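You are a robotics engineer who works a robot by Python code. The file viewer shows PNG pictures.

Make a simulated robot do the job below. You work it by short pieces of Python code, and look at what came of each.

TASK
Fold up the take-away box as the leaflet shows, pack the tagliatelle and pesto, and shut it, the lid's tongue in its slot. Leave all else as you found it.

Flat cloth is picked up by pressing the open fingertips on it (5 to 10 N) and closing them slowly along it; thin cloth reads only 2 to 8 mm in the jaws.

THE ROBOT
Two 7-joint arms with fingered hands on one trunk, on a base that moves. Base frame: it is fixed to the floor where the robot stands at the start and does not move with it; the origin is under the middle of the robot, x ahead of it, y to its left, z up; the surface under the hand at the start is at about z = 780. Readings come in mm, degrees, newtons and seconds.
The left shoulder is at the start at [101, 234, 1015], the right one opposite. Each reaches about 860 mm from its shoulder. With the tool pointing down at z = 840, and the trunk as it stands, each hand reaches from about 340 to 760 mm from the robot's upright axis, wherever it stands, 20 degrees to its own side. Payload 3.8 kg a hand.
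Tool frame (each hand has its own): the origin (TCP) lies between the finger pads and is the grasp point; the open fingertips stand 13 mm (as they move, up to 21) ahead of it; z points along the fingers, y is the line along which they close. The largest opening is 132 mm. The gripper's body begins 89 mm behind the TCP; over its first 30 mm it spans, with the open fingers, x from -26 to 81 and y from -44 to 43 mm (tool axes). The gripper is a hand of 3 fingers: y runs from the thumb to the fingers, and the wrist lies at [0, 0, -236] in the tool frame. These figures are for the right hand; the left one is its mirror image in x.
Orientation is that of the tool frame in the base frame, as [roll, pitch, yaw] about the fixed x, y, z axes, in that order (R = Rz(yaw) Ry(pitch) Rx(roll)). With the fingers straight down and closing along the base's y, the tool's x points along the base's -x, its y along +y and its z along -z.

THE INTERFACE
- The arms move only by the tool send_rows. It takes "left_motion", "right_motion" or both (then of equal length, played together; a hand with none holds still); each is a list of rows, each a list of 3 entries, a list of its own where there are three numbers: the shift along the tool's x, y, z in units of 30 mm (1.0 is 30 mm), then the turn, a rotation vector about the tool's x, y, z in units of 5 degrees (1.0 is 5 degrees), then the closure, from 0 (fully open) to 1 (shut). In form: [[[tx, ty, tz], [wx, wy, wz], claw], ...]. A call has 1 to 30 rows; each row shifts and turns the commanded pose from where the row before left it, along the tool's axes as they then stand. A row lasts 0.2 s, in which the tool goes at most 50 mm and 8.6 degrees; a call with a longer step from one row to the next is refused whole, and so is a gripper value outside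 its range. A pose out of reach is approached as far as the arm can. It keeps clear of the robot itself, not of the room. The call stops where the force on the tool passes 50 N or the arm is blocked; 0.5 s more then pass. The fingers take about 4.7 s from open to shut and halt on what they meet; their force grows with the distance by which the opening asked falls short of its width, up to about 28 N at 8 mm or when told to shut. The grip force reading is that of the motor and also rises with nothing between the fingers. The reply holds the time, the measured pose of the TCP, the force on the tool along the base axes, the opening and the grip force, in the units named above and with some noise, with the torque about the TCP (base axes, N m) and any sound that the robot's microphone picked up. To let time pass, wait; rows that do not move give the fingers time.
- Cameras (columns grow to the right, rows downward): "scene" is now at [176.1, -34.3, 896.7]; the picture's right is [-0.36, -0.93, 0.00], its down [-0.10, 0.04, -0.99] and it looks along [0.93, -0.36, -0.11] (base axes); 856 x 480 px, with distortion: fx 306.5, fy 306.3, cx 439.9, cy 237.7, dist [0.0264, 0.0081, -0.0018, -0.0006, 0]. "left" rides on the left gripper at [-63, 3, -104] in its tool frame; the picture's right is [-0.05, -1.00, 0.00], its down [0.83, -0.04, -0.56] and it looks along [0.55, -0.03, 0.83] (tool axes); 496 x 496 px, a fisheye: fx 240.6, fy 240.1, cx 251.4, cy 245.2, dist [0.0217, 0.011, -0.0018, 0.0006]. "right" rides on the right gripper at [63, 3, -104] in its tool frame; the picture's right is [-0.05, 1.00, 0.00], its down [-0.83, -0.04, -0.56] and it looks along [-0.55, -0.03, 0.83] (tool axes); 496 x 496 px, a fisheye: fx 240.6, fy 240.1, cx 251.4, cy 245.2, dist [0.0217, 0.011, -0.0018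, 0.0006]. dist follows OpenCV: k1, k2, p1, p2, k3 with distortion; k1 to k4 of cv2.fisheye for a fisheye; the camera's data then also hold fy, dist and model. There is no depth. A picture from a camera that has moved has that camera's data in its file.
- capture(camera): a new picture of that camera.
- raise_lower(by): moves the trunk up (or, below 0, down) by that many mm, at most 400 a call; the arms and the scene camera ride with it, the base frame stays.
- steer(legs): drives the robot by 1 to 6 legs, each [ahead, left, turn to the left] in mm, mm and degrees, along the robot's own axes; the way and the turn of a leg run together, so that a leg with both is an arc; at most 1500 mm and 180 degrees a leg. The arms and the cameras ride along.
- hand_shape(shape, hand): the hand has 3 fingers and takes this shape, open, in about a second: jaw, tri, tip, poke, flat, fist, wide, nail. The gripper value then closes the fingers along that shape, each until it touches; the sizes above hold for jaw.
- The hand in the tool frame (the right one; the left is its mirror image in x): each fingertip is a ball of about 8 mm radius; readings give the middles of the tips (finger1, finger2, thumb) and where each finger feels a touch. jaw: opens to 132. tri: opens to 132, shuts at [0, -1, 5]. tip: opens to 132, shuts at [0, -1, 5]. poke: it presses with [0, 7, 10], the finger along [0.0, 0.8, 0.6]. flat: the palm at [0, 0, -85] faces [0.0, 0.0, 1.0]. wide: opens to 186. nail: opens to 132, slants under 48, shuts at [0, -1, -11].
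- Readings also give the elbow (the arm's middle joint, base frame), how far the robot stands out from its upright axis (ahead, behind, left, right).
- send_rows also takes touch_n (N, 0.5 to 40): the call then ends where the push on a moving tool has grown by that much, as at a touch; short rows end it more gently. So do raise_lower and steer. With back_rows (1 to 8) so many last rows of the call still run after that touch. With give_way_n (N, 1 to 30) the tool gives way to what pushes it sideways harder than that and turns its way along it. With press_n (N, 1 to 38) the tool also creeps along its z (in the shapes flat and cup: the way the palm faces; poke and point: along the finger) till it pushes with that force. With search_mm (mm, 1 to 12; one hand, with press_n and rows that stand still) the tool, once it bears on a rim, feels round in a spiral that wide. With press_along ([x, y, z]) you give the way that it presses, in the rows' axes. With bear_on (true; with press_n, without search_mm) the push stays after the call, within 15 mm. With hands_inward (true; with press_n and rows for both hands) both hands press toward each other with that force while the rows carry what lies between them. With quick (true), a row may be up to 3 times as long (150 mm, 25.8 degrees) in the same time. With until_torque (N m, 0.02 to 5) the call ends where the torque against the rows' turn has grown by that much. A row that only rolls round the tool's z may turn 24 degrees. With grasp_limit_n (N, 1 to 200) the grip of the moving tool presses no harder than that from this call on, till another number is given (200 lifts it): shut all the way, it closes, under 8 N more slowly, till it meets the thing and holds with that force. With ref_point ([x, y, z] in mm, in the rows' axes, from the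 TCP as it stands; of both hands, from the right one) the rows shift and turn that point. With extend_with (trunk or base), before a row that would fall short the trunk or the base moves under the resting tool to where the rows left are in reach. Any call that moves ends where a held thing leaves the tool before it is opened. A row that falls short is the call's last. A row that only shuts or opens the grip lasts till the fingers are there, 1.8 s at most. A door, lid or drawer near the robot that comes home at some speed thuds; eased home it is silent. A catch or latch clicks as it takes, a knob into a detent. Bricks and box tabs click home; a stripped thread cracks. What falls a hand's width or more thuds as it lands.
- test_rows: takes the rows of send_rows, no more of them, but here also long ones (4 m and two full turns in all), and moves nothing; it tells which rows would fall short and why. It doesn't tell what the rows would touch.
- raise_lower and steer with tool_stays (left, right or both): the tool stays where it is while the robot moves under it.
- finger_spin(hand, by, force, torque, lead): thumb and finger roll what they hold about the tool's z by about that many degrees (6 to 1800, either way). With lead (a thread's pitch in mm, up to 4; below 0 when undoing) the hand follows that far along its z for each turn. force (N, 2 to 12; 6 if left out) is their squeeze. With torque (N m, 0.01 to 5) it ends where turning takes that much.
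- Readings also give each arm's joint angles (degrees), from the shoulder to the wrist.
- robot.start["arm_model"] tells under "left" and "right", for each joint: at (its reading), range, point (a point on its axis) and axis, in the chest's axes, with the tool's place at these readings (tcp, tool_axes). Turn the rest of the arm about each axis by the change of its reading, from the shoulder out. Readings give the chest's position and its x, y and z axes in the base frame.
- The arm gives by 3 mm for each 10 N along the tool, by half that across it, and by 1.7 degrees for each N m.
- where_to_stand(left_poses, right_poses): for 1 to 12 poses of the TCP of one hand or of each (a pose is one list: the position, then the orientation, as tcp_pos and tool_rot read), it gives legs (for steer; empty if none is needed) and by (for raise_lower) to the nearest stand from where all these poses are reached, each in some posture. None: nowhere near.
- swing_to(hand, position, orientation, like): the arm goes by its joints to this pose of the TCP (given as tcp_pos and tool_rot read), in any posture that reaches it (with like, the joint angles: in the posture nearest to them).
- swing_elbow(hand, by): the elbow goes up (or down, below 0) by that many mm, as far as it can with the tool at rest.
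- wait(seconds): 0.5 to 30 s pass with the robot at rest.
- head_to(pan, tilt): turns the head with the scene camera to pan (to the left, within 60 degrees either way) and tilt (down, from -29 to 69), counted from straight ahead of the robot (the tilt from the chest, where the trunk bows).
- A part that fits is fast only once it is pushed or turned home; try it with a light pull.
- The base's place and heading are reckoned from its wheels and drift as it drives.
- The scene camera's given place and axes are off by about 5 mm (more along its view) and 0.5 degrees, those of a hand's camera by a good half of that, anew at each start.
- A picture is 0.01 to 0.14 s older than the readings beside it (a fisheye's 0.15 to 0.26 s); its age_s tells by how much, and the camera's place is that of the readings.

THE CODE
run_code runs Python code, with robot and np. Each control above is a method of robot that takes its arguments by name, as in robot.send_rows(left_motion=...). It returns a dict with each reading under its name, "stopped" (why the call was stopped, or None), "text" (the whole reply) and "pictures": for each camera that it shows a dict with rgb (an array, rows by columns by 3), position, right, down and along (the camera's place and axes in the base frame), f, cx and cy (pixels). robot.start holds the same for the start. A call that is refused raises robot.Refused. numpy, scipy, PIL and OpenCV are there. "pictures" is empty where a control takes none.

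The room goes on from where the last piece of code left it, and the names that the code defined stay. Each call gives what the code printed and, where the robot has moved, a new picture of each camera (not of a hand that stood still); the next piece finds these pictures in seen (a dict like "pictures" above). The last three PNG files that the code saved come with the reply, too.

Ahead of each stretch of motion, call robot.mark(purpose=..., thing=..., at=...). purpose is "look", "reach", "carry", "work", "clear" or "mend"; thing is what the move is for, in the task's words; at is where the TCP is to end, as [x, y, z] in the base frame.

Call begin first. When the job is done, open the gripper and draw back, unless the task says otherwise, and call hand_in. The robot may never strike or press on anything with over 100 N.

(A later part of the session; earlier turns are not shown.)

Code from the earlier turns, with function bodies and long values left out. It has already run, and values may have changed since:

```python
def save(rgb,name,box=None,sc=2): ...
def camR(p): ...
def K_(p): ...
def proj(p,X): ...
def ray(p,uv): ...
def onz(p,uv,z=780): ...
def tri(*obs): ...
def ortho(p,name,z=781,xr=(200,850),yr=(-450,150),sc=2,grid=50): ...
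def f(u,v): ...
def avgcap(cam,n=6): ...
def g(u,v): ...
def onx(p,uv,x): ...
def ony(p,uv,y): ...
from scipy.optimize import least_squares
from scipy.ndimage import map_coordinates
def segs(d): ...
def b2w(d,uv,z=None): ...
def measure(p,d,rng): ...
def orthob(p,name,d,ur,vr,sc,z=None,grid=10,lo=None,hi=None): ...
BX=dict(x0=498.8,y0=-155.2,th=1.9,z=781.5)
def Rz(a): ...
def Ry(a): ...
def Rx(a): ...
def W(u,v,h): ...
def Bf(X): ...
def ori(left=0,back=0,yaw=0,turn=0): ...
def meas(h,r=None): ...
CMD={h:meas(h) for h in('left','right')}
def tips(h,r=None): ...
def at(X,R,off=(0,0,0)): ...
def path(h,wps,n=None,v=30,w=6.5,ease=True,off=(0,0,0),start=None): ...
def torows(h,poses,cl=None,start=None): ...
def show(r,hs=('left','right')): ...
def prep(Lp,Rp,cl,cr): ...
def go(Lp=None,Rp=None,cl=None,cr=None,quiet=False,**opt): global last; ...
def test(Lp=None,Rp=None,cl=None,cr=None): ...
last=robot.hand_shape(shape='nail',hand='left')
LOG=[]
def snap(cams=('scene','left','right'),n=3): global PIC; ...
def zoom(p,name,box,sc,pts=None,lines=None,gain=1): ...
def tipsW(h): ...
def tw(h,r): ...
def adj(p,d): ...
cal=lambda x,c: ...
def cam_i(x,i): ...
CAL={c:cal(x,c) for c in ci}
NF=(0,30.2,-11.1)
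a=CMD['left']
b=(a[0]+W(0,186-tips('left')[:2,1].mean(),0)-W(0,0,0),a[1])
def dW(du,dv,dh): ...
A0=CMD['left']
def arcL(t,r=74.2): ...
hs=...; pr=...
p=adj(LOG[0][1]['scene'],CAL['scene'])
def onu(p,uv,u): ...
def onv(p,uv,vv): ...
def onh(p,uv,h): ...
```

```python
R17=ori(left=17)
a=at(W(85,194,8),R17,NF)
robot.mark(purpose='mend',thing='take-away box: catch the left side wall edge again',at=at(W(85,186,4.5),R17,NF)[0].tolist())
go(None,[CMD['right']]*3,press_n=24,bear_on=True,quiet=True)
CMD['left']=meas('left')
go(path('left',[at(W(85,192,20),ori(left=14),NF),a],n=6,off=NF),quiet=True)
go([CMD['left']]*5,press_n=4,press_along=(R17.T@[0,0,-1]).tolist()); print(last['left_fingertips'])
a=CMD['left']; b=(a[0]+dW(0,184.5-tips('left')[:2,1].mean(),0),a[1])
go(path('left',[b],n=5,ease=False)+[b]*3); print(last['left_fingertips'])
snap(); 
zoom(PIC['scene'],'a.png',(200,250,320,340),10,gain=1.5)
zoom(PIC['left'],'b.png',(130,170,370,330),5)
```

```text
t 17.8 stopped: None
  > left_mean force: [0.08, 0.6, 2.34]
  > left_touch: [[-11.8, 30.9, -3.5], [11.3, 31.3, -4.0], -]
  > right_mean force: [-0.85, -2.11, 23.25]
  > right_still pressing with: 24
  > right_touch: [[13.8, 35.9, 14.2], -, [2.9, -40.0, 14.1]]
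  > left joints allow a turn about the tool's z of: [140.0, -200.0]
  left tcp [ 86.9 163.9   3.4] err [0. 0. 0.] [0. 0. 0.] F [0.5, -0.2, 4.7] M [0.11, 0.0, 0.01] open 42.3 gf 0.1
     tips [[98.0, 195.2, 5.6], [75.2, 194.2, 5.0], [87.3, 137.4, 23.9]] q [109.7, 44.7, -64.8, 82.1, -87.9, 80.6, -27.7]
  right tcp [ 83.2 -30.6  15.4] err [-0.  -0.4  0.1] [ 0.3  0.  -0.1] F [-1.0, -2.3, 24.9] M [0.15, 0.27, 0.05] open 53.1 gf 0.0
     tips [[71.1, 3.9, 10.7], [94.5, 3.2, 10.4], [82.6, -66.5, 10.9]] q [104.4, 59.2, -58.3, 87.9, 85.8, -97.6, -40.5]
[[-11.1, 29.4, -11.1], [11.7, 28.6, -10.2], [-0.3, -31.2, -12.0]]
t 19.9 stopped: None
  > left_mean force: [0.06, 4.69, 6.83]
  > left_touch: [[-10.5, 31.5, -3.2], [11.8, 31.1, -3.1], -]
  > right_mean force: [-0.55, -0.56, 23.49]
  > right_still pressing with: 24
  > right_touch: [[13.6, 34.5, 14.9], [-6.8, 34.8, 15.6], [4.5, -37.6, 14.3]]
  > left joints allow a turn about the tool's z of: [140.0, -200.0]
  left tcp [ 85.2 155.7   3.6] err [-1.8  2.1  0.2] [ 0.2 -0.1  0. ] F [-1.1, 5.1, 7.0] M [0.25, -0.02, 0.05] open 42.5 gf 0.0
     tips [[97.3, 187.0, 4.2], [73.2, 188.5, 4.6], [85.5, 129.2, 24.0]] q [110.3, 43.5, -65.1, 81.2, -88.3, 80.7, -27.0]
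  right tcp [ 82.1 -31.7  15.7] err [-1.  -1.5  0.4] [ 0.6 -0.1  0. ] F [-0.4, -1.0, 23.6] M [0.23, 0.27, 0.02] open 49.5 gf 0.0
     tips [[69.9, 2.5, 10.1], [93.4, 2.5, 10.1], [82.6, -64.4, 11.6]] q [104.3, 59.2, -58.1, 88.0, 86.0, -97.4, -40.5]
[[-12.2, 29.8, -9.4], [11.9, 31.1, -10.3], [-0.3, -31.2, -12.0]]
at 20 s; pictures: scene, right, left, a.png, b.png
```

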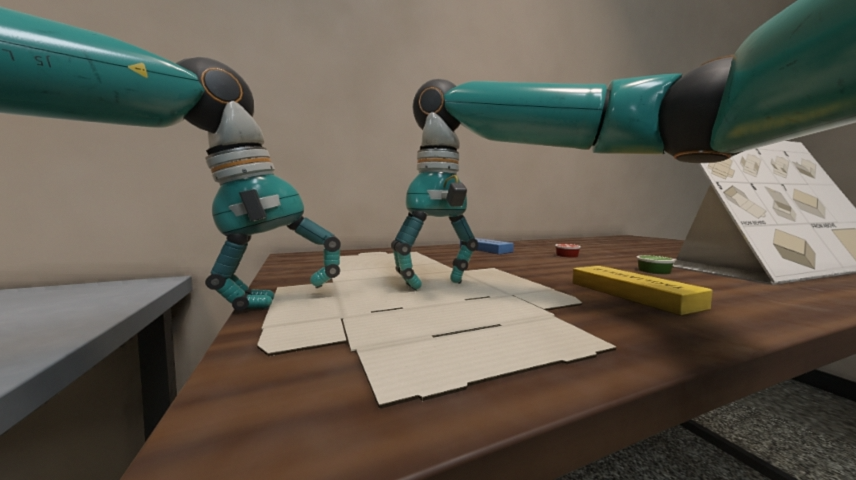

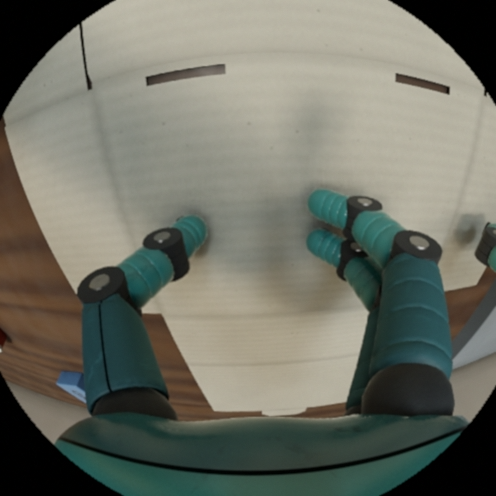

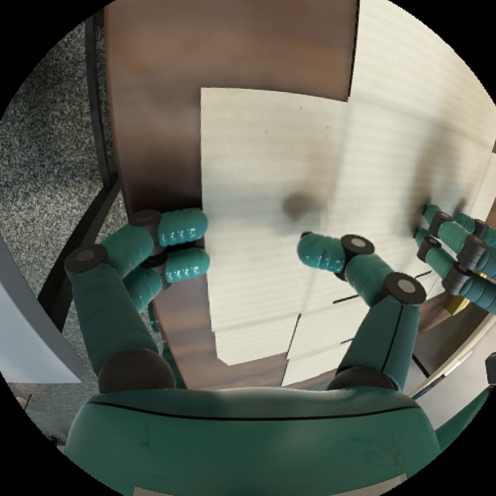

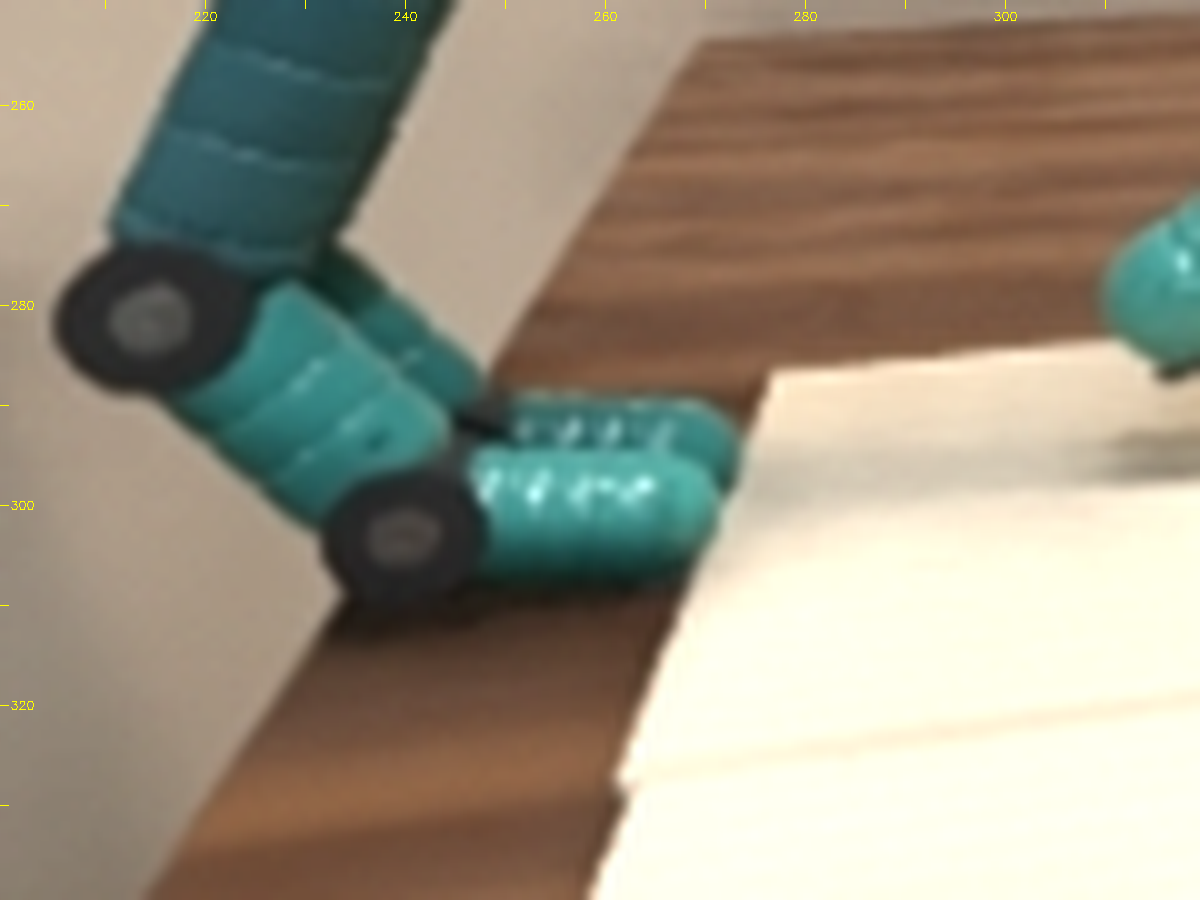

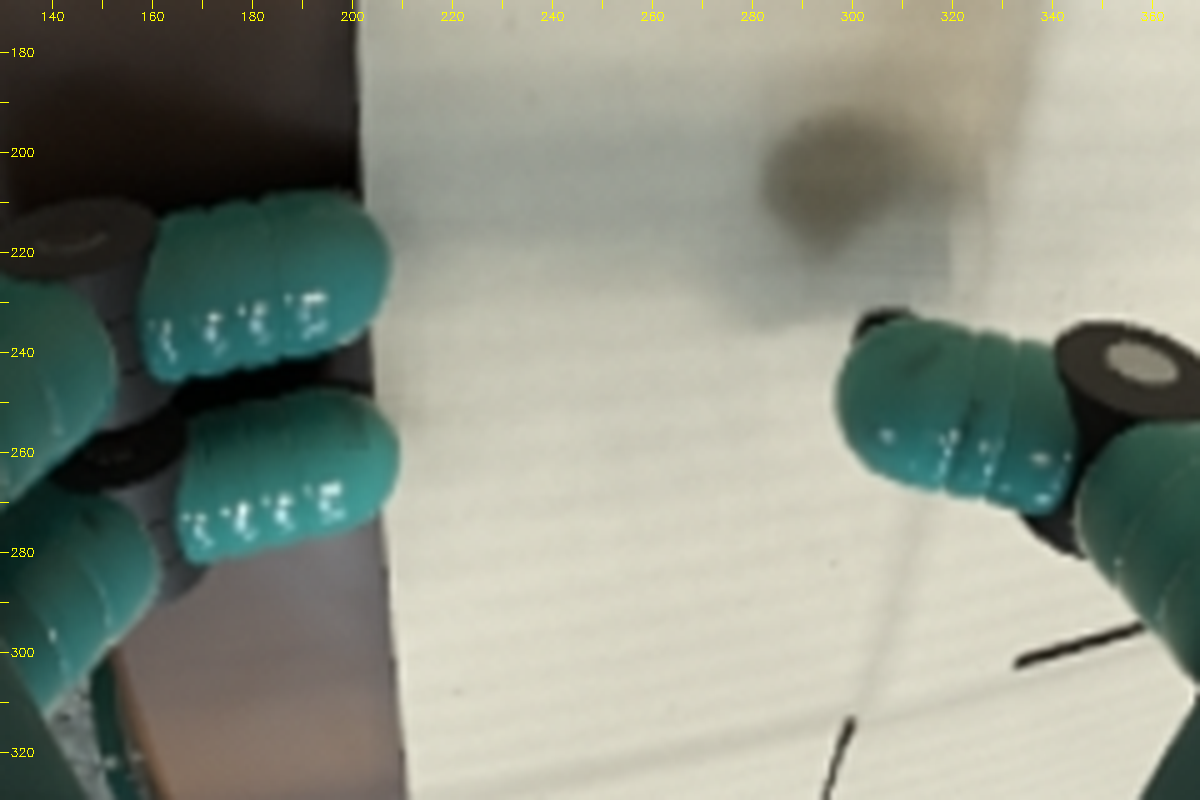

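```python
A0=CMD['left']
P=[A0]*3+[(A0[0]+dW(0,-(75-np.sqrt(75**2-max(0,h-3)**2)),h),A0[1]) for h in (1,2.5,4,6,8,10.5,13,16)]
robot.mark(purpose='work',thing='take-away box: fold up the left side wall',at=P[-1][0].tolist())
go(P,press_n=9,press_along=(A0[1].T@dW(0,-1,0)).tolist()); print(last['left_fingertips'])
snap(); 
zoom(PIC['scene'],'a.png',(200,250,360,370),8,gain=1.3)
zoom(PIC['left'],'b.png',(130,170,370,330),5)
```

```text
t 22.6 stopped: None
  > left_touch: [[-9.7, 26.2, -3.0], [13.3, 27.1, -3.2], -]
  > right_still pressing with: 24
  > right_touch: [[13.9, 33.0, 13.8], [-8.4, 34.7, 14.1], [4.6, -39.3, 13.9]]
  > left joints allow a turn about the tool's z of: [140.0, -200.0]
  left tcp [ 87.5 154.6  14.4] err [0. 0. 0.] [0. 0. 0.] F [-1.0, 9.7, -0.9] M [0.06, 0.04, -0.01] open 43.3 gf 0.0
     tips [[100.0, 186.3, 16.2], [75.8, 187.1, 15.9], [88.0, 128.0, 34.7]] q [111.3, 43.3, -64.6, 80.6, -87.5, 81.9, -26.8]
  right tcp [ 83.2 -30.1  14. ] err [ 0.   0.1 -1.3] [ 0.3  0.  -0.1] F [-0.2, -0.9, 24.5] M [0.16, 0.17, -0.03] open 51.4 gf 0.1
     tips [[70.9, 3.0, 9.0], [95.1, 4.4, 9.2], [83.2, -64.6, 9.0]] q [104.4, 59.0, -58.3, 88.1, 85.8, -97.5, -40.2]
[[-12.5, 29.9, -10.7], [11.7, 30.8, -10.6], [-0.3, -31.2, -12.0]]
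at 23 s; pictures: scene, left, a.png, b.png
```

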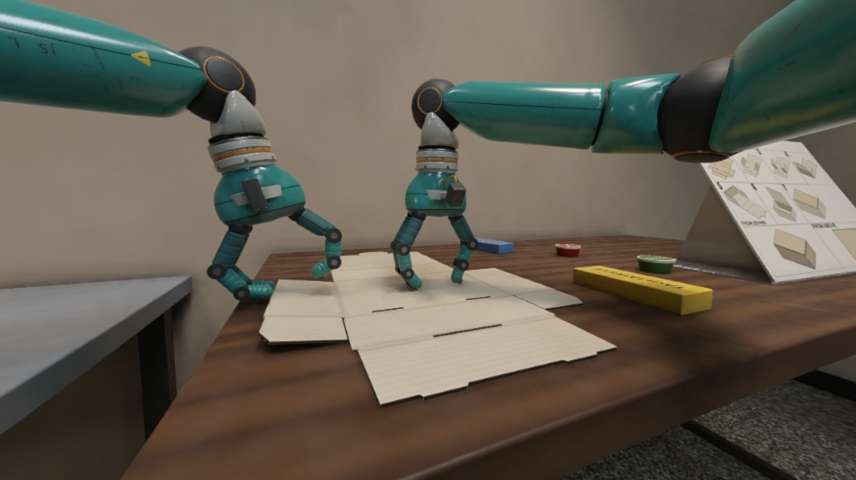

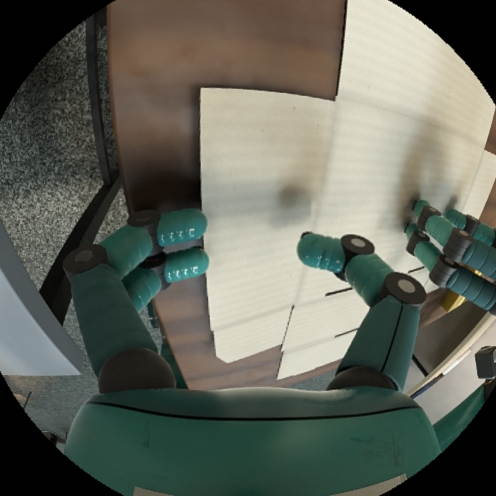

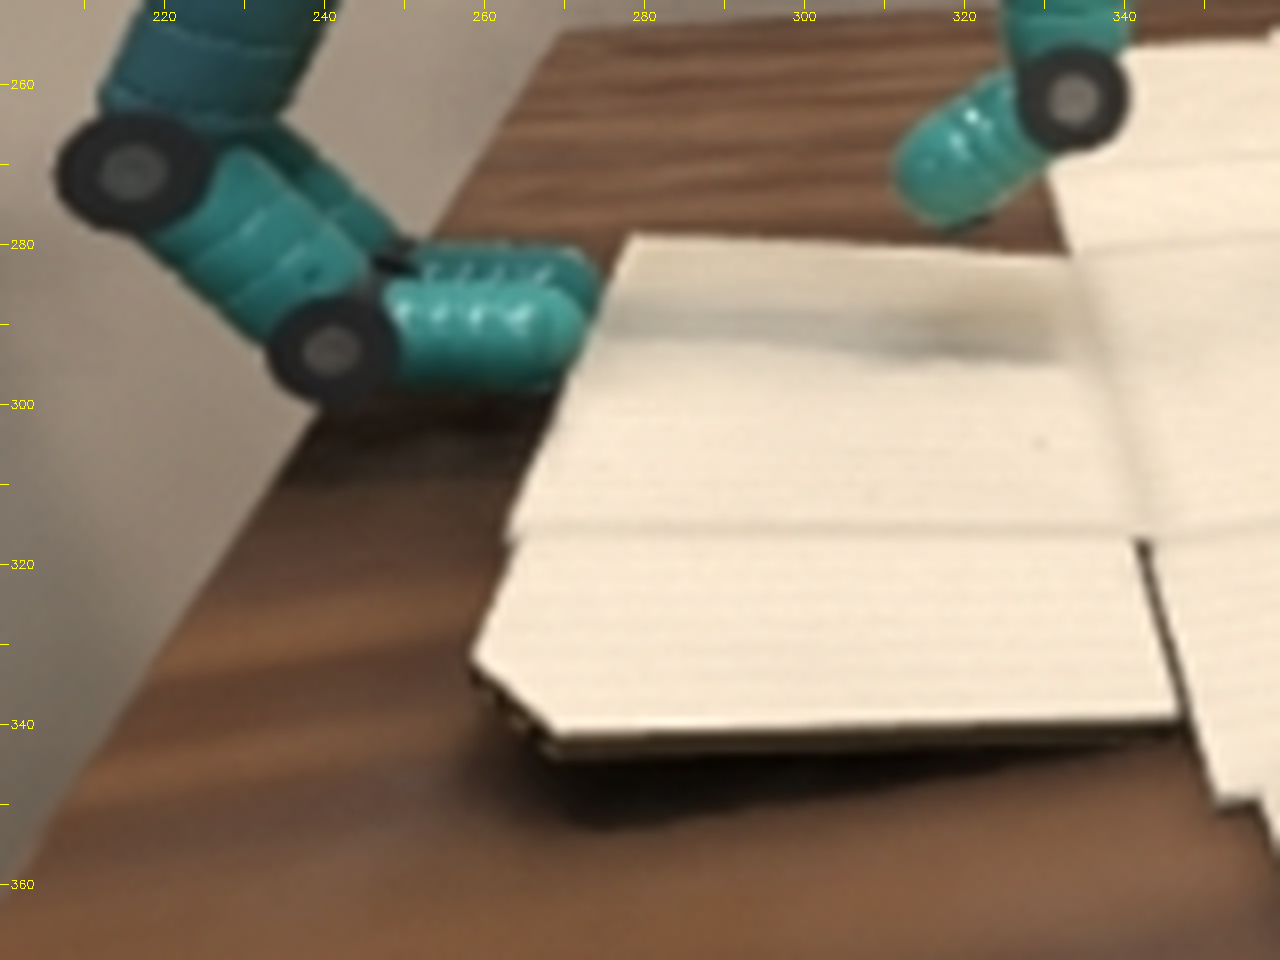

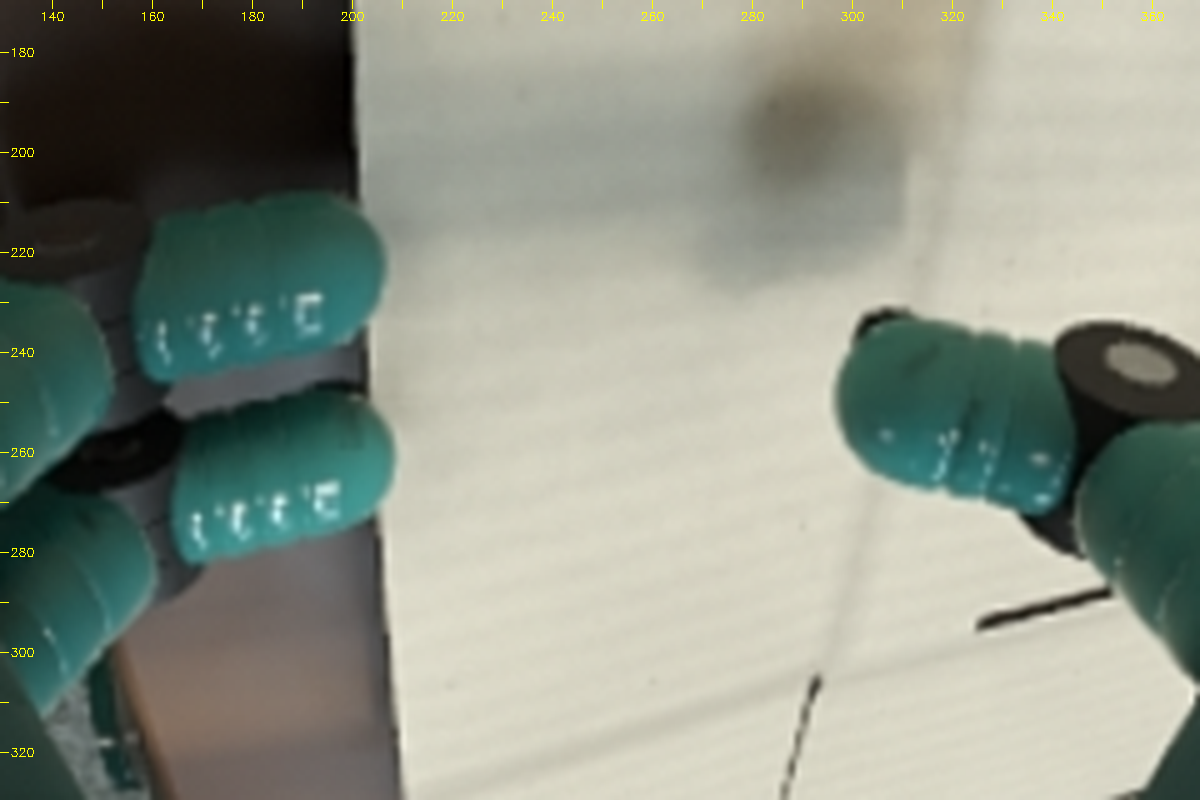

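```python
A0=CMD['left']; rad=np.radians
def arcpose(A,t0,t,r,sg=1): return (A[0]+dW(0,sg*r*(np.cos(rad(t))-np.cos(rad(t0))),r*(np.sin(rad(t))-np.sin(rad(t0)))),A[1])
robot.mark(purpose='work',thing='take-away box: fold up the left side wall',at=arcpose(A0,8.5,75,73)[0].tolist())
go([arcpose(A0,8.5,t,73) for t in (10.5,13.5,17,21,25,30,35,40)],press_n=8,press_along=(A0[1].T@dW(0,np.cos(rad(20)),np.sin(rad(20)))).tolist())
if np.hypot(*last['left_force'][1:])>3:
    A0=CMD['left']
    go([arcpose(A0,40,t,73) for t in (44,50,56,62,68,72,75)],press_n=5,press_along=(A0[1].T@dW(0,np.cos(rad(60)),np.sin(rad(60)))).tolist())
snap(); 
zoom(PIC['scene'],'a.png',(220,150,500,370),5,gain=1.3)
```

```text
t 24.7 stopped: None
  > right_still pressing with: 24
  > right_touch: [[13.6, 32.6, 14.1], [-7.8, 34.9, 14.0], [4.2, -39.5, 13.2]]
  > left joints allow a turn about the tool's z of: [140.0, -200.0]
  left tcp [ 85.9 161.7  65.1] err [0. 0. 0.] [0. 0. 0.] F [-0.4, -0.2, 0.2] M [0.01, 0.0, 0.01] open 42.2 gf 0.2
     tips [[97.2, 192.9, 66.7], [73.4, 193.8, 67.5], [86.1, 135.3, 85.7]] q [114.8, 45.4, -62.3, 81.1, -84.3, 85.8, -26.7]
  right tcp [ 82.9 -30.5  14.5] err [-0.3 -0.3 -0.8] [ 0.3 -0.1 -0.1] F [0.8, -1.3, 23.3] M [0.1, 0.2, 0.03] open 54.1 gf 0.0
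     tips [[70.6, 2.6, 9.4], [95.2, 4.7, 10.3], [83.0, -66.2, 10.5]] q [104.4, 59.1, -58.3, 88.1, 85.7, -97.5, -40.3]
at 25 s; pictures: scene, left, a.png
```

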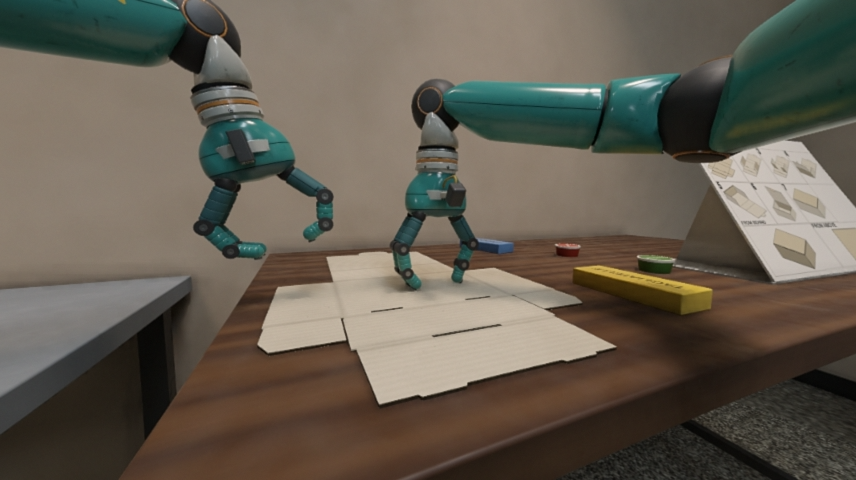

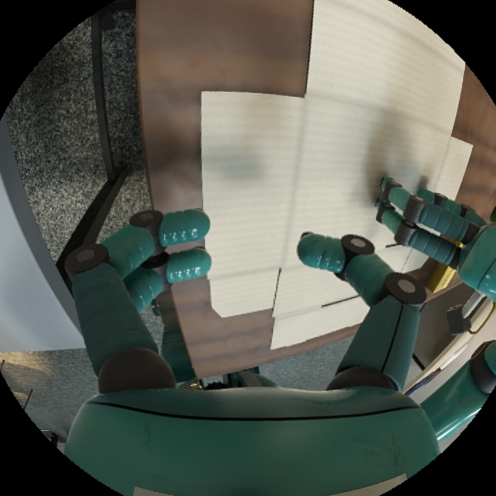

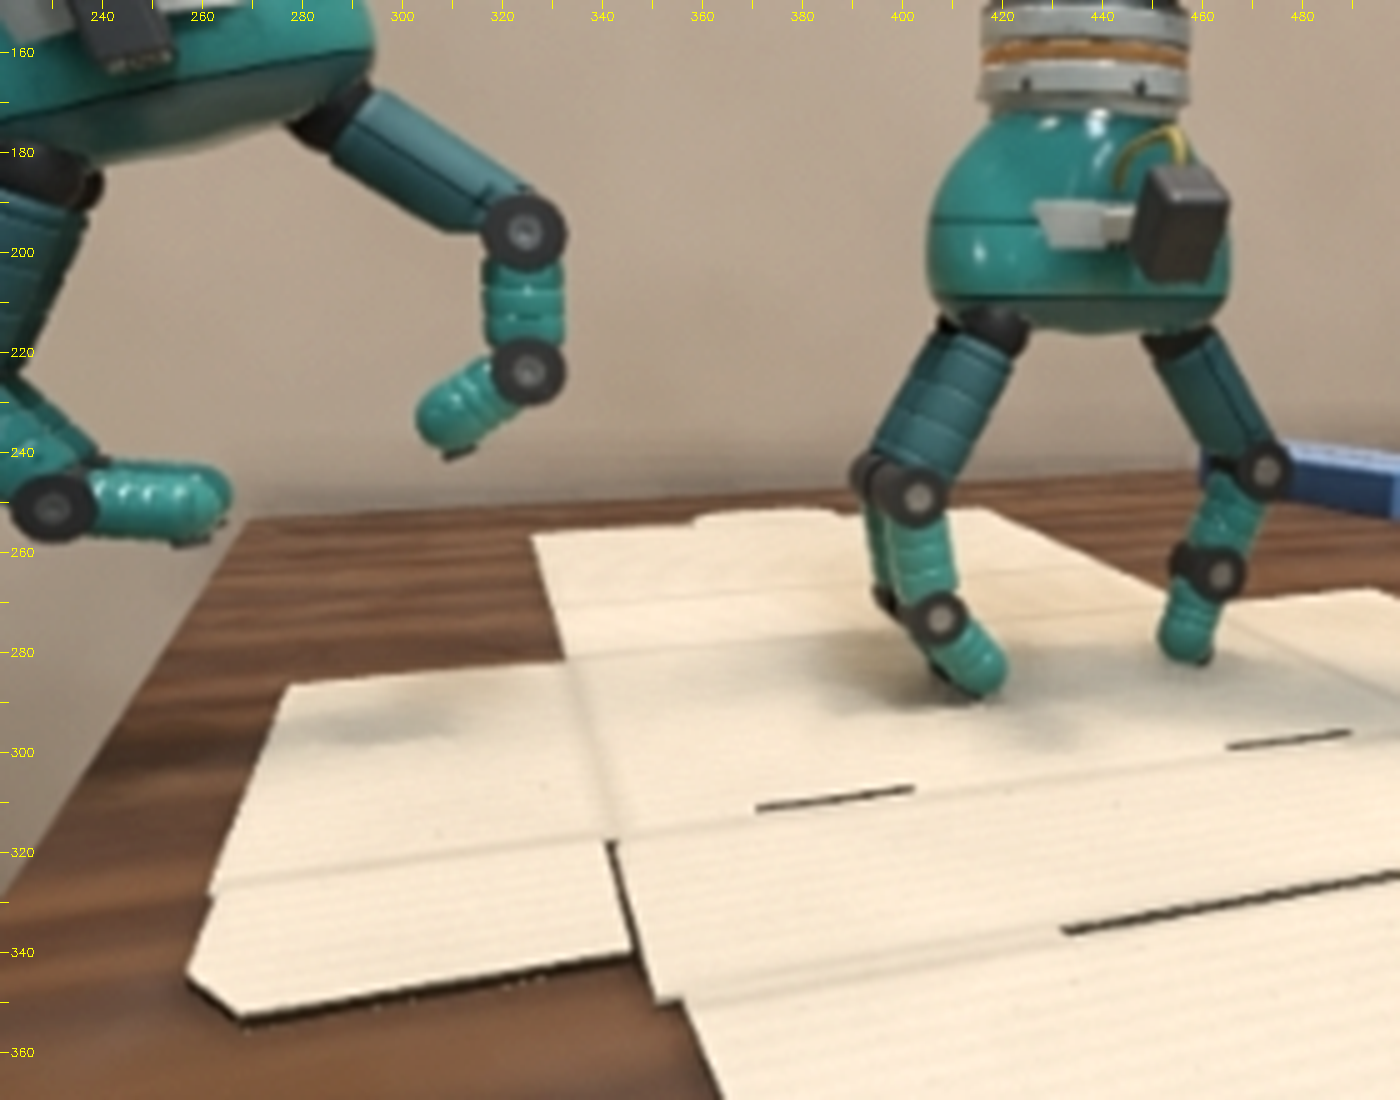

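```python
robot.mark(purpose='mend',thing='take-away box: catch the left side wall edge again',at=at(W(85,186,4.5),R17,NF)[0].tolist())
CMD['left']=meas('left')
go(path('left',[at(W(85,191,6.5),R17,NF)],n=5,off=NF),quiet=True)
a=CMD['left']; b=(a[0]+dW(0,185.5-tips('left')[:2,1].mean(),0),a[1])
go([a]*3+path('left',[b],n=4,ease=False),press_n=6,press_along=(R17.T@[0,0,-1]).tolist())
A0=CMD['left']
P=[A0]*4+[(A0[0]+dW(0,-(75-np.sqrt(75**2-max(0,h-3)**2)),h),A0[1]) for h in (1,2.5,4,6,8,10.5,13,16,19,22)]
robot.mark(purpose='work',thing='take-away box: fold up the left side wall',at=arcpose(A0,0,75,73)[0].tolist())
go(P,press_n=9,press_along=(A0[1].T@dW(0,-1,0)).tolist())
if last['left_force'][1]>5:
    A0=CMD['left']; t0=np.degrees(np.arcsin((tips('left')[:2,2].mean()-5)/75)); print(t0)
    go([arcpose(A0,t0,t,73) for t in np.linspace(t0,40,8)[1:]],press_n=8,press_along=(A0[1].T@dW(0,-np.cos(rad(20)),-np.sin(rad(20)))).tolist())
snap(); 
zoom(PIC['scene'],'a.png',(220,150,500,370),5,gain=1.3)
```

```text
t 28.6 stopped: None
  > left_touch: [[-12.2, 32.7, -4.1], [11.6, 33.1, -3.4], -]
  > right_still pressing with: 24
  > right_touch: [[15.4, 36.3, 14.1], [-7.6, 34.2, 14.9], [4.4, -39.7, 14.0]]
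  > left joints allow a turn about the tool's z of: [140.0, -200.0]
  left tcp [ 86.  155.8   3.6] err [0. 0. 0.] [0. 0. 0.] F [-2.1, 1.9, 5.4] M [0.23, 0.05, 0.04] open 43.6 gf 0.1
     tips [[97.8, 188.8, 5.1], [74.1, 188.2, 5.2], [86.3, 129.3, 24.0]] q [109.9, 43.6, -64.6, 81.3, -88.4, 80.8, -27.1]
  right tcp [ 82.9 -31.9  14.7] err [-0.3 -1.7 -0.6] [ 0.3 -0.2  0. ] F [1.1, -2.6, 24.8] M [0.08, 0.19, 0.07] open 52.8 gf 0.0
     tips [[71.3, 3.0, 9.5], [94.3, 2.0, 10.0], [83.1, -67.6, 10.7]] q [104.3, 59.2, -58.2, 88.1, 85.7, -97.5, -40.5]
t 31.9 stopped: None
  > left_touch: [[-8.8, 26.1, -3.4], [12.7, 26.6, -3.1], -]
  > right_still pressing with: 24
  > right_touch: [[14.5, 35.6, 13.8], -, [3.0, -40.5, 13.8]]
  > left joints allow a turn about the tool's z of: [140.0, -200.0]
  left tcp [ 86.4 153.   20.5] err [0. 0. 0.] [0. 0. 0.] F [-1.9, 10.5, -1.0] M [-0.01, 0.05, -0.01] open 42.9 gf 0.1
     tips [[97.6, 184.8, 22.1], [74.6, 185.1, 23.1], [87.0, 126.5, 40.9]] q [111.7, 43.2, -64.0, 80.5, -87.4, 82.6, -26.6]
  right tcp [ 83.  -31.7  14.8] err [-0.1 -1.5 -0.5] [ 0.1  0.  -0.1] F [0.2, -3.8, 24.6] M [0.07, 0.22, 0.05] open 52.7 gf 0.0
     tips [[71.5, 3.2, 9.6], [94.5, 2.2, 9.9], [83.2, -67.4, 10.9]] q [104.4, 59.1, -58.3, 88.0, 85.8, -97.7, -40.5]
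13.578837725361236
t 33.8 stopped: None
  > right_still pressing with: 24
  > right_touch: [[13.3, 35.2, 13.6], -, [2.8, -38.0, 14.5]]
  > left joints allow a turn about the tool's z of: [140.0, -200.0]
  left tcp [ 85.6 134.1  52.9] err [0. 0. 0.] [0. 0. 0.] F [0.0, 0.4, -0.3] M [0.01, 0.01, 0.0] open 40.6 gf 0.0
     tips [[97.0, 164.6, 55.3], [72.9, 164.9, 55.2], [85.9, 107.7, 73.4]] q [115.2, 41.3, -62.9, 78.4, -85.9, 84.9, -25.8]
  right tcp [ 83.  -32.3  14.5] err [-0.2 -2.1 -0.8] [ 0.4  0.  -0.1] F [0.8, -2.9, 24.6] M [0.21, 0.28, 0.09] open 53.3 gf 0.1
     tips [[71.5, 2.6, 9.4], [94.5, 1.6, 9.8], [83.3, -67.5, 9.9]] q [104.3, 59.2, -58.2, 88.0, 85.9, -97.5, -40.5]
at 34 s; pictures: scene, left, a.png
```

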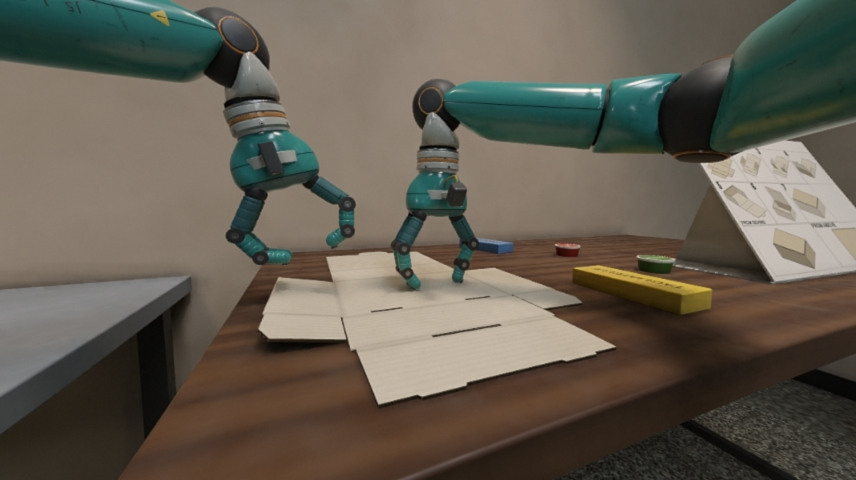

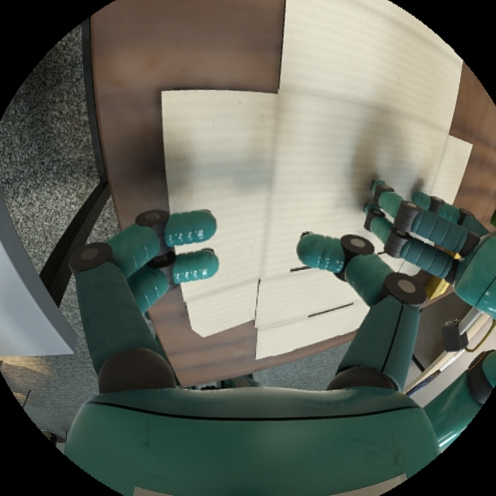

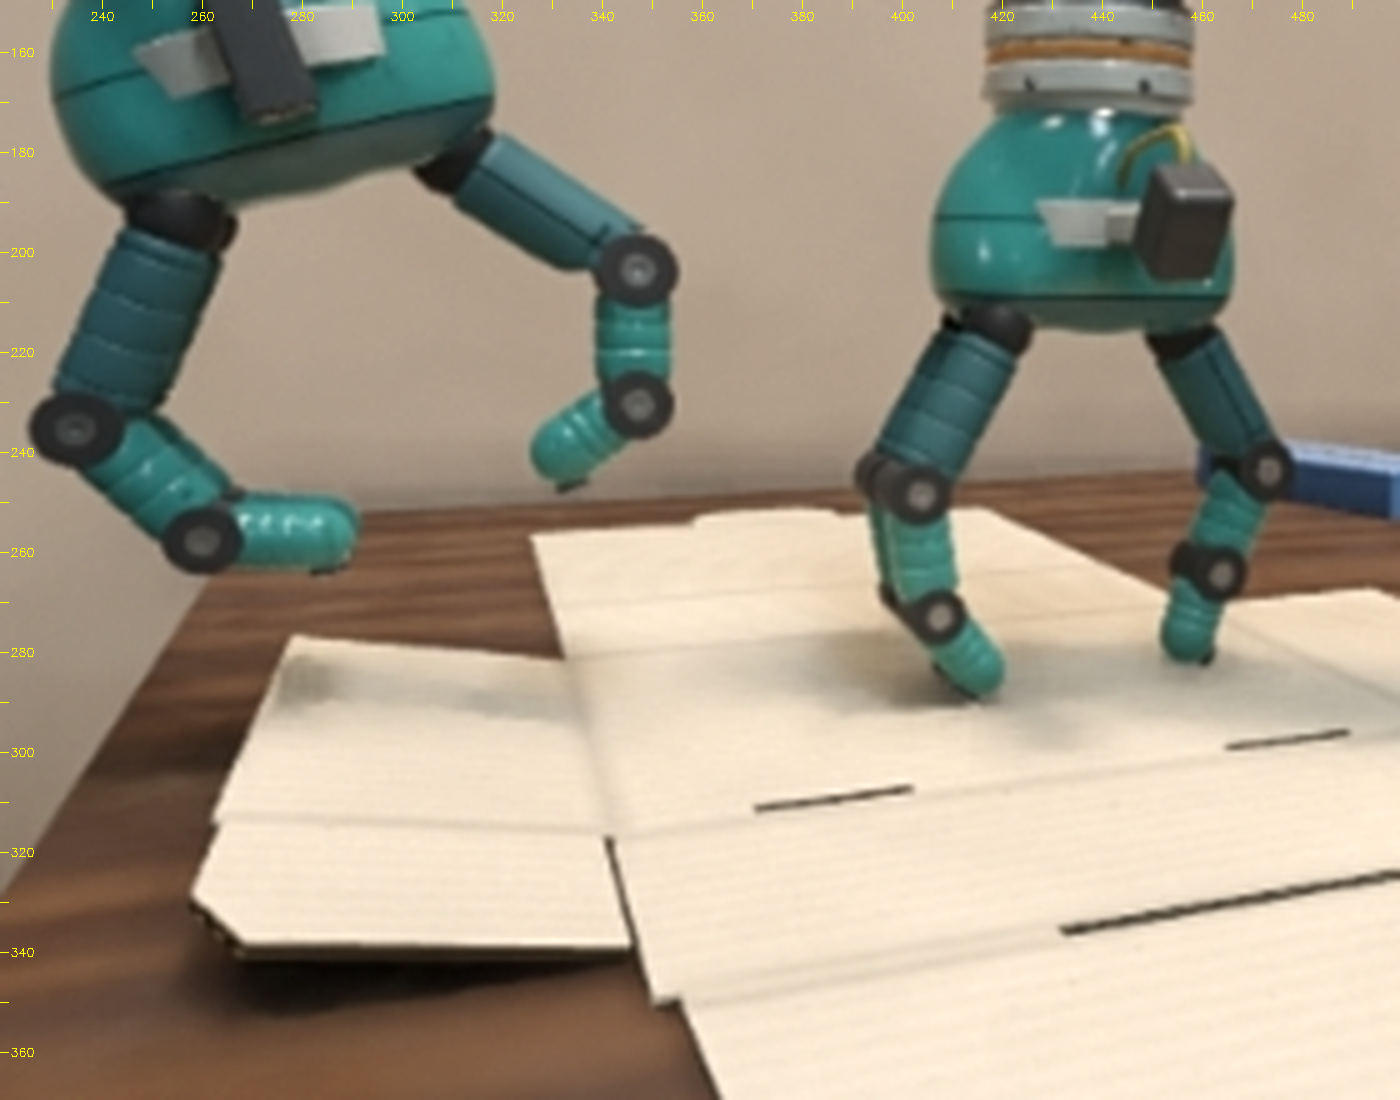

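```python
G=dict(w=106.8,H=75.1,ue=3.0,le=59.3,ub=162.6,hf=74.5,st=7.25,hi=72.8,hb=78.0,ll=161.5,lt=32,hm=0.6)
ANG=dict(L=0,R=0,eL=0,eR=0,F=0,F1=0,F2=0,B=0,lid=0,tg=0)
def model(A=None,du=0,dv=0,dth=0):
    A={**ANG,**(A or {})}; P={}; w=G['w']
    P['floor']=np.array([(0,w,0),(G['ub'],w,0),(G['ub'],-w,0),(0,-w,0)],float)
    for k,sg in(('L',1),('R',-1)):
        t=rad(A[k]); e=np.array([0,sg*np.cos(t),np.sin(t)]); n=np.array([0,-sg*np.sin(t),np.cos(t)]); U=np.array([1.,0,0]); o=np.array([G['ue'],sg*w,0])
        P[k]=np.array([o,o+e*G['H'],o+e*G['H']+U*158,o+U*158])
        a=rad(A['e'+k]); d=-U*np.cos(a)+n*np.sin(a)
        P['e'+k]=np.array([o+e*3.3,o+e*73.2,o+e*73.2+d*39,o+e*63.5+d*G['le'],o+e*3.3+d*G['le']])
    V=np.array([0,1.,0])
    def chain(o,sg,items):
        t=0
        for k,l,w0,w1 in items:
            t+=rad(A[k]); d=np.array([sg*np.cos(t),0,np.sin(t)]); P[k]=np.array([o+V*w0,o+d*l+V*w1,o+d*l-V*w1,o-V*w0]); o=o+d*l
    chain(np.zeros(3),-1,[('F',G['hf'],108.4,108.4),('F1',G['st'],104,104),('F2',G['hi'],104,101)])
    chain(np.array([G['ub'],0,0]),1,[('B',G['hb'],107.5,107.5),('lid',G['ll'],107.5,107.5),('tg',G['lt'],35,26)])
    return {k:(v+[0,0,G['hm']])@Rz(dth).T+[du,dv,0] for k,v in P.items()}
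def mlines(A=None,ks=None):
    return [(W(*v[i]),W(*v[(i+1)%len(v)])) for k,v in model(A).items() if ks is None or k in ks for i in range(len(v))]
def fitpts(ob,free,pose=False):
    x0=np.array([ANG[k] for k in free]+([0,0,0] if pose else []),float)
    def res(x):
        m=model(dict(zip(free,x)),*(x[len(free):] if pose else ()))
        return np.concatenate([proj(PIC[c],W(*m[k][i]))[0]-uv for c,k,i,uv in ob])
    o=least_squares(res,x0); print(dict(zip(free+['du','dv','dth'],o.x.round(1).tolist())),o.fun.round(1)); return o.x
ANG['L']=10
fitpts([('scene','L',1,(262,314.3)),('scene','L',2,(277.7,276.3)),('scene','eL',2,(257.7,328.5)),('scene','eL',3,(267.5,339)),('left','L',2,(161.5,91))],['L','eL'])
```

```text
{'L': 12.0, 'eL': -0.3} [-0.9 -1.3 -0.8  0.3 -0.7  0.1 -0.4 -0.2 -2.9 -0.2]
at 34 s; pictures: none, as the robot has not moved
```

```python
DL=np.array([0,0,-3.6])
def WL(u,v,h): return W(u,v,h)+DL
def pol(r,ph,sg=1,u=85): return (u,sg*(106.8+r*np.cos(rad(ph))),.6+r*np.sin(rad(ph)))
CMD['left']=meas('left')
P1=path('left',[at(WL(85,191,36),R17,NF),at(WL(85,195,18),R17,NF),at(WL(85,191,10.3),R17,NF)],n=7,off=NF)
wp=[at(WL(85,185,10.3),R17,NF),at(WL(*pol(73,10.5)),R17,NF),at(WL(*pol(64,20)),ori(left=18),NF),at(WL(*pol(59,35)),ori(left=22),NF),at(WL(*pol(58,50)),ori(left=27),NF),at(WL(*pol(58,62)),ori(left=31),NF)]
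P2=path('left',wp,n=13,off=NF,start=P1[-1])
robot.mark(purpose='work',thing='take-away box: fold up the left side wall',at=P2[-1][0].tolist())
go(P1+P2)
snap(); ANG['L']=71
zoom(PIC['scene'],'a.png',(220,150,500,370),5,gain=1.3,lines=mlines(ks=('L','eL','floor')))
```

```text
t 38.3 stopped: None
  > left_touch: [[-10.4, 22.3, -10.5], [11.6, 23.2, -10.3], -]
  > right_still pressing with: 24
  > right_touch: [[14.0, 34.9, 14.6], -, [3.9, -40.2, 14.2]]
  > left joints allow a turn about the tool's z of: [140.0, -200.0]
  left tcp [ 86.2 105.2  53.9] err [ 1.2  2.7 -0.4] [-0.2 -0.2  0.3] F [-0.7, 2.6, -2.1] M [-0.06, 0.0, 0.02] open 42.5 gf 0.0
     tips [[97.5, 135.4, 48.7], [74.0, 137.3, 47.6], [86.6, 84.7, 80.3]] q [108.5, 42.8, -57.2, 82.0, -84.5, 74.2, -27.5]
  right tcp [ 83.  -31.7  14.6] err [-0.1 -1.5 -0.7] [ 0.4  0.  -0.1] F [0.1, -3.0, 25.1] M [0.22, 0.23, 0.04] open 53.2 gf 0.0
     tips [[71.5, 3.2, 9.5], [94.5, 2.2, 9.9], [82.6, -67.5, 9.5]] q [104.3, 59.1, -58.2, 88.0, 85.9, -97.6, -40.5]
at 38 s; pictures: scene, left, a.png
```

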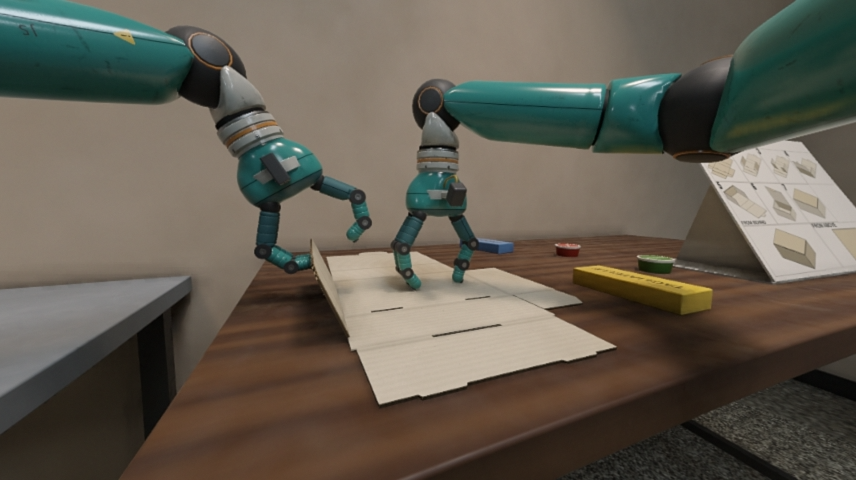

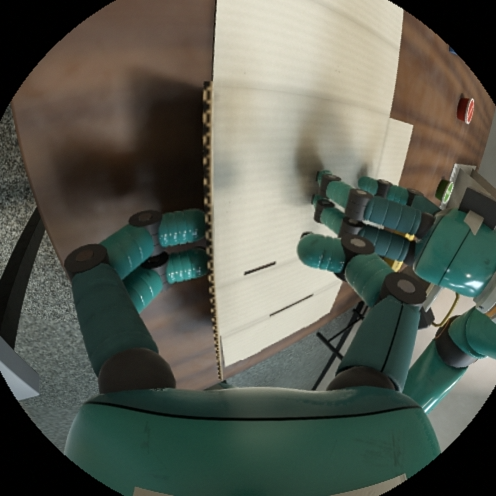

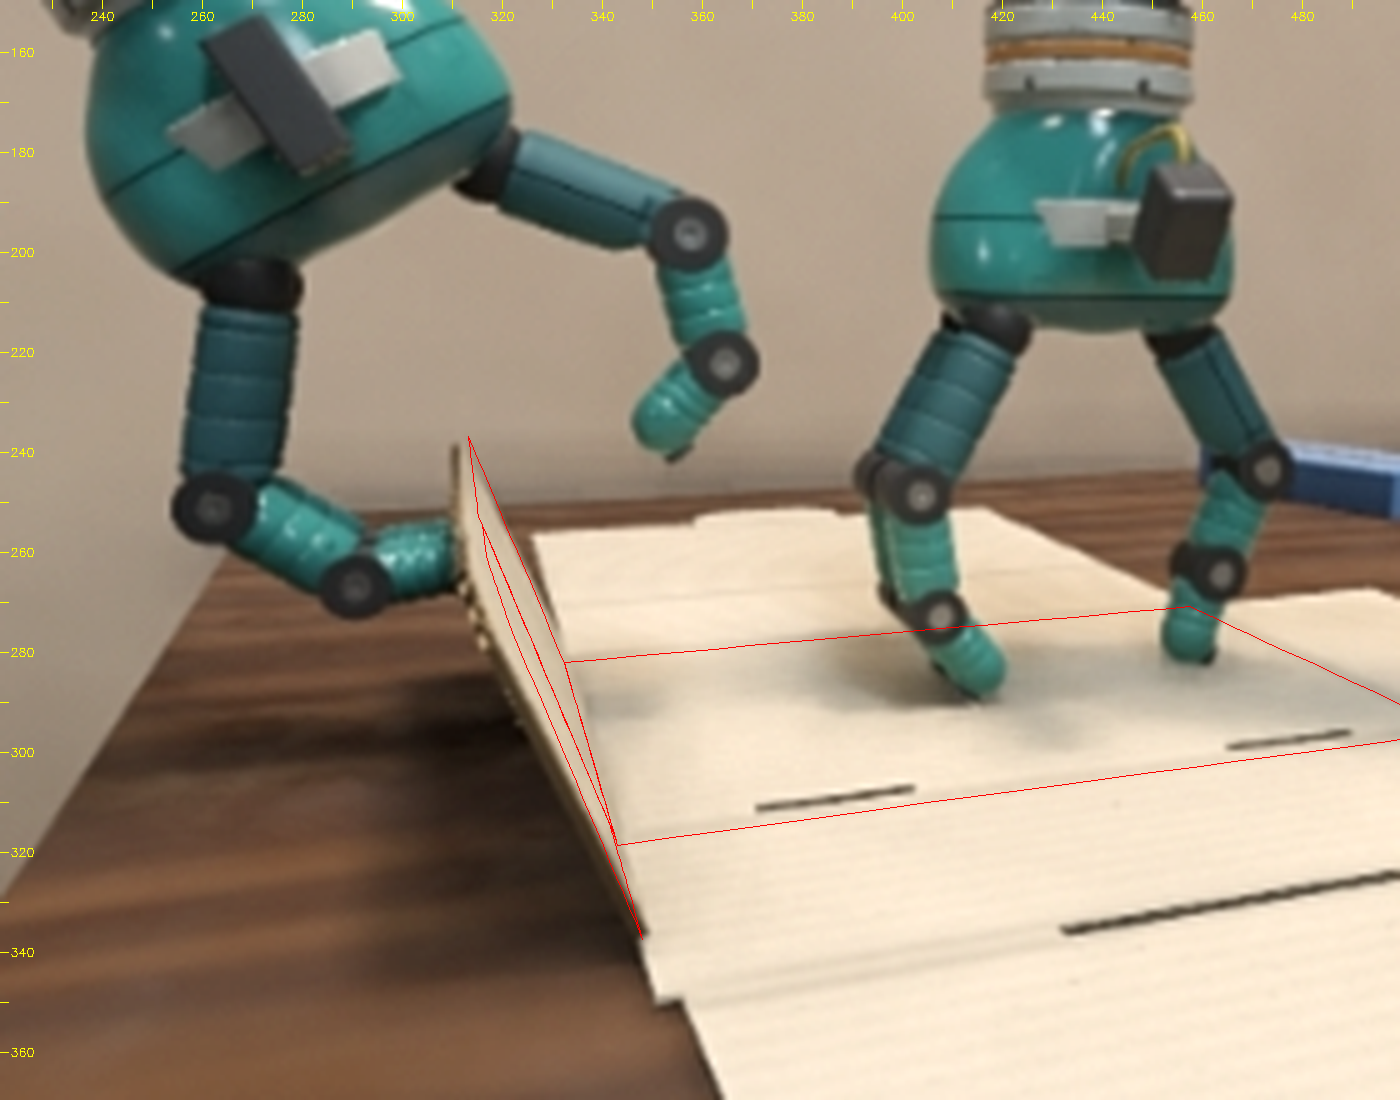

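```python
wp=[at(WL(*pol(58,ph)),ori(left=l),NF) for ph,l in((75,38),(90,45),(103,51),(114,55))]
P=path('left',wp,n=8,off=NF)
robot.mark(purpose='work',thing='take-away box: fold up the left side wall',at=P[-1][0].tolist())
go(P+[P[-1]]*3)
snap(); ANG['L']=120
zoom(PIC['scene'],'a.png',(220,150,500,370),5,gain=1.3,lines=mlines(ks=('L','eL')))
wp=[at(WL(*pol(58,ph)),ori(left=l),NF) for ph,l in((100,52),(85,47),(68,42))]
robot.mark(purpose='clear',thing='take-away box: left side wall',at=wp[-1][0].tolist())
go(path('left',wp,n=5,off=NF))
snap(); ANG['L']=90
zoom(PIC['scene'],'b.png',(220,150,500,370),5,gain=1.3,lines=mlines(ks=('L','eL')))
```

```text
t 40.8 stopped: None
  > left_mean force: [-0.41, 2.06, 0.81]
  > left_touch: [[-9.8, 25.8, -2.1], [15.8, 24.6, -3.8], -]
  > right_mean force: [0.2, -2.4, 24.32]
  > right_still pressing with: 24
  > right_touch: [[13.9, 35.0, 14.0], [-6.9, 35.0, 15.1], [3.7, -39.6, 13.9]]
  > left joints allow a turn about the tool's z of: [130.0, -290.0]
  left tcp [85.5 58.9 70.8] err [0.5 2.1 2.4] [-0.3 -0.   0.1] F [-0.3, 2.0, 1.5] M [0.09, -0.02, 0.02] open 42.7 gf 0.1
     tips [[97.7, 84.5, 52.6], [73.4, 85.7, 51.9], [85.9, 51.0, 103.3]] q [96.7, 41.3, -47.5, 84.1, -79.2, 57.6, -36.1]
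  right tcp [ 83.  -31.8  14.5] err [-0.2 -1.6 -0.8] [ 0.1  0.  -0.1] F [-0.2, -2.0, 24.7] M [0.13, 0.22, 0.04] open 53.2 gf 0.0
     tips [[71.5, 3.1, 9.3], [94.5, 2.1, 9.6], [82.6, -67.7, 9.6]] q [104.4, 59.1, -58.3, 88.0, 85.7, -97.6, -40.4]
t 42.9 stopped: None
  > left_touch: [-, [14.0, 25.4, -4.0], -]
  > right_still pressing with: 24
  > right_touch: [[14.4, 34.3, 14.2], -, [2.9, -40.4, 13.9]]
  > left joints allow a turn about the tool's z of: [140.0, -270.0]
  left tcp [85.3 98.5 64.6] err [ 0.3 -0.2  1.9] [-0.6 -0.   0.3] F [-0.2, 0.8, -0.1] M [-0.04, 0.01, -0.02] open 42.7 gf 0.0
     tips [[96.1, 127.3, 51.5], [73.0, 128.7, 52.1], [85.7, 83.7, 94.6]] q [102.1, 45.1, -51.7, 85.0, -81.4, 66.8, -31.2]
  right tcp [ 83.  -31.7  14.8] err [-0.1 -1.5 -0.5] [ 0.1  0.1 -0.1] F [1.1, -1.9, 25.0] M [0.03, 0.23, 0.03] open 52.7 gf 0.1
     tips [[71.5, 3.2, 9.6], [94.5, 2.2, 9.9], [82.6, -67.6, 9.9]] q [104.4, 59.1, -58.3, 88.0, 85.8, -97.7, -40.4]
at 43 s; pictures: scene, left, a.png, b.png
```

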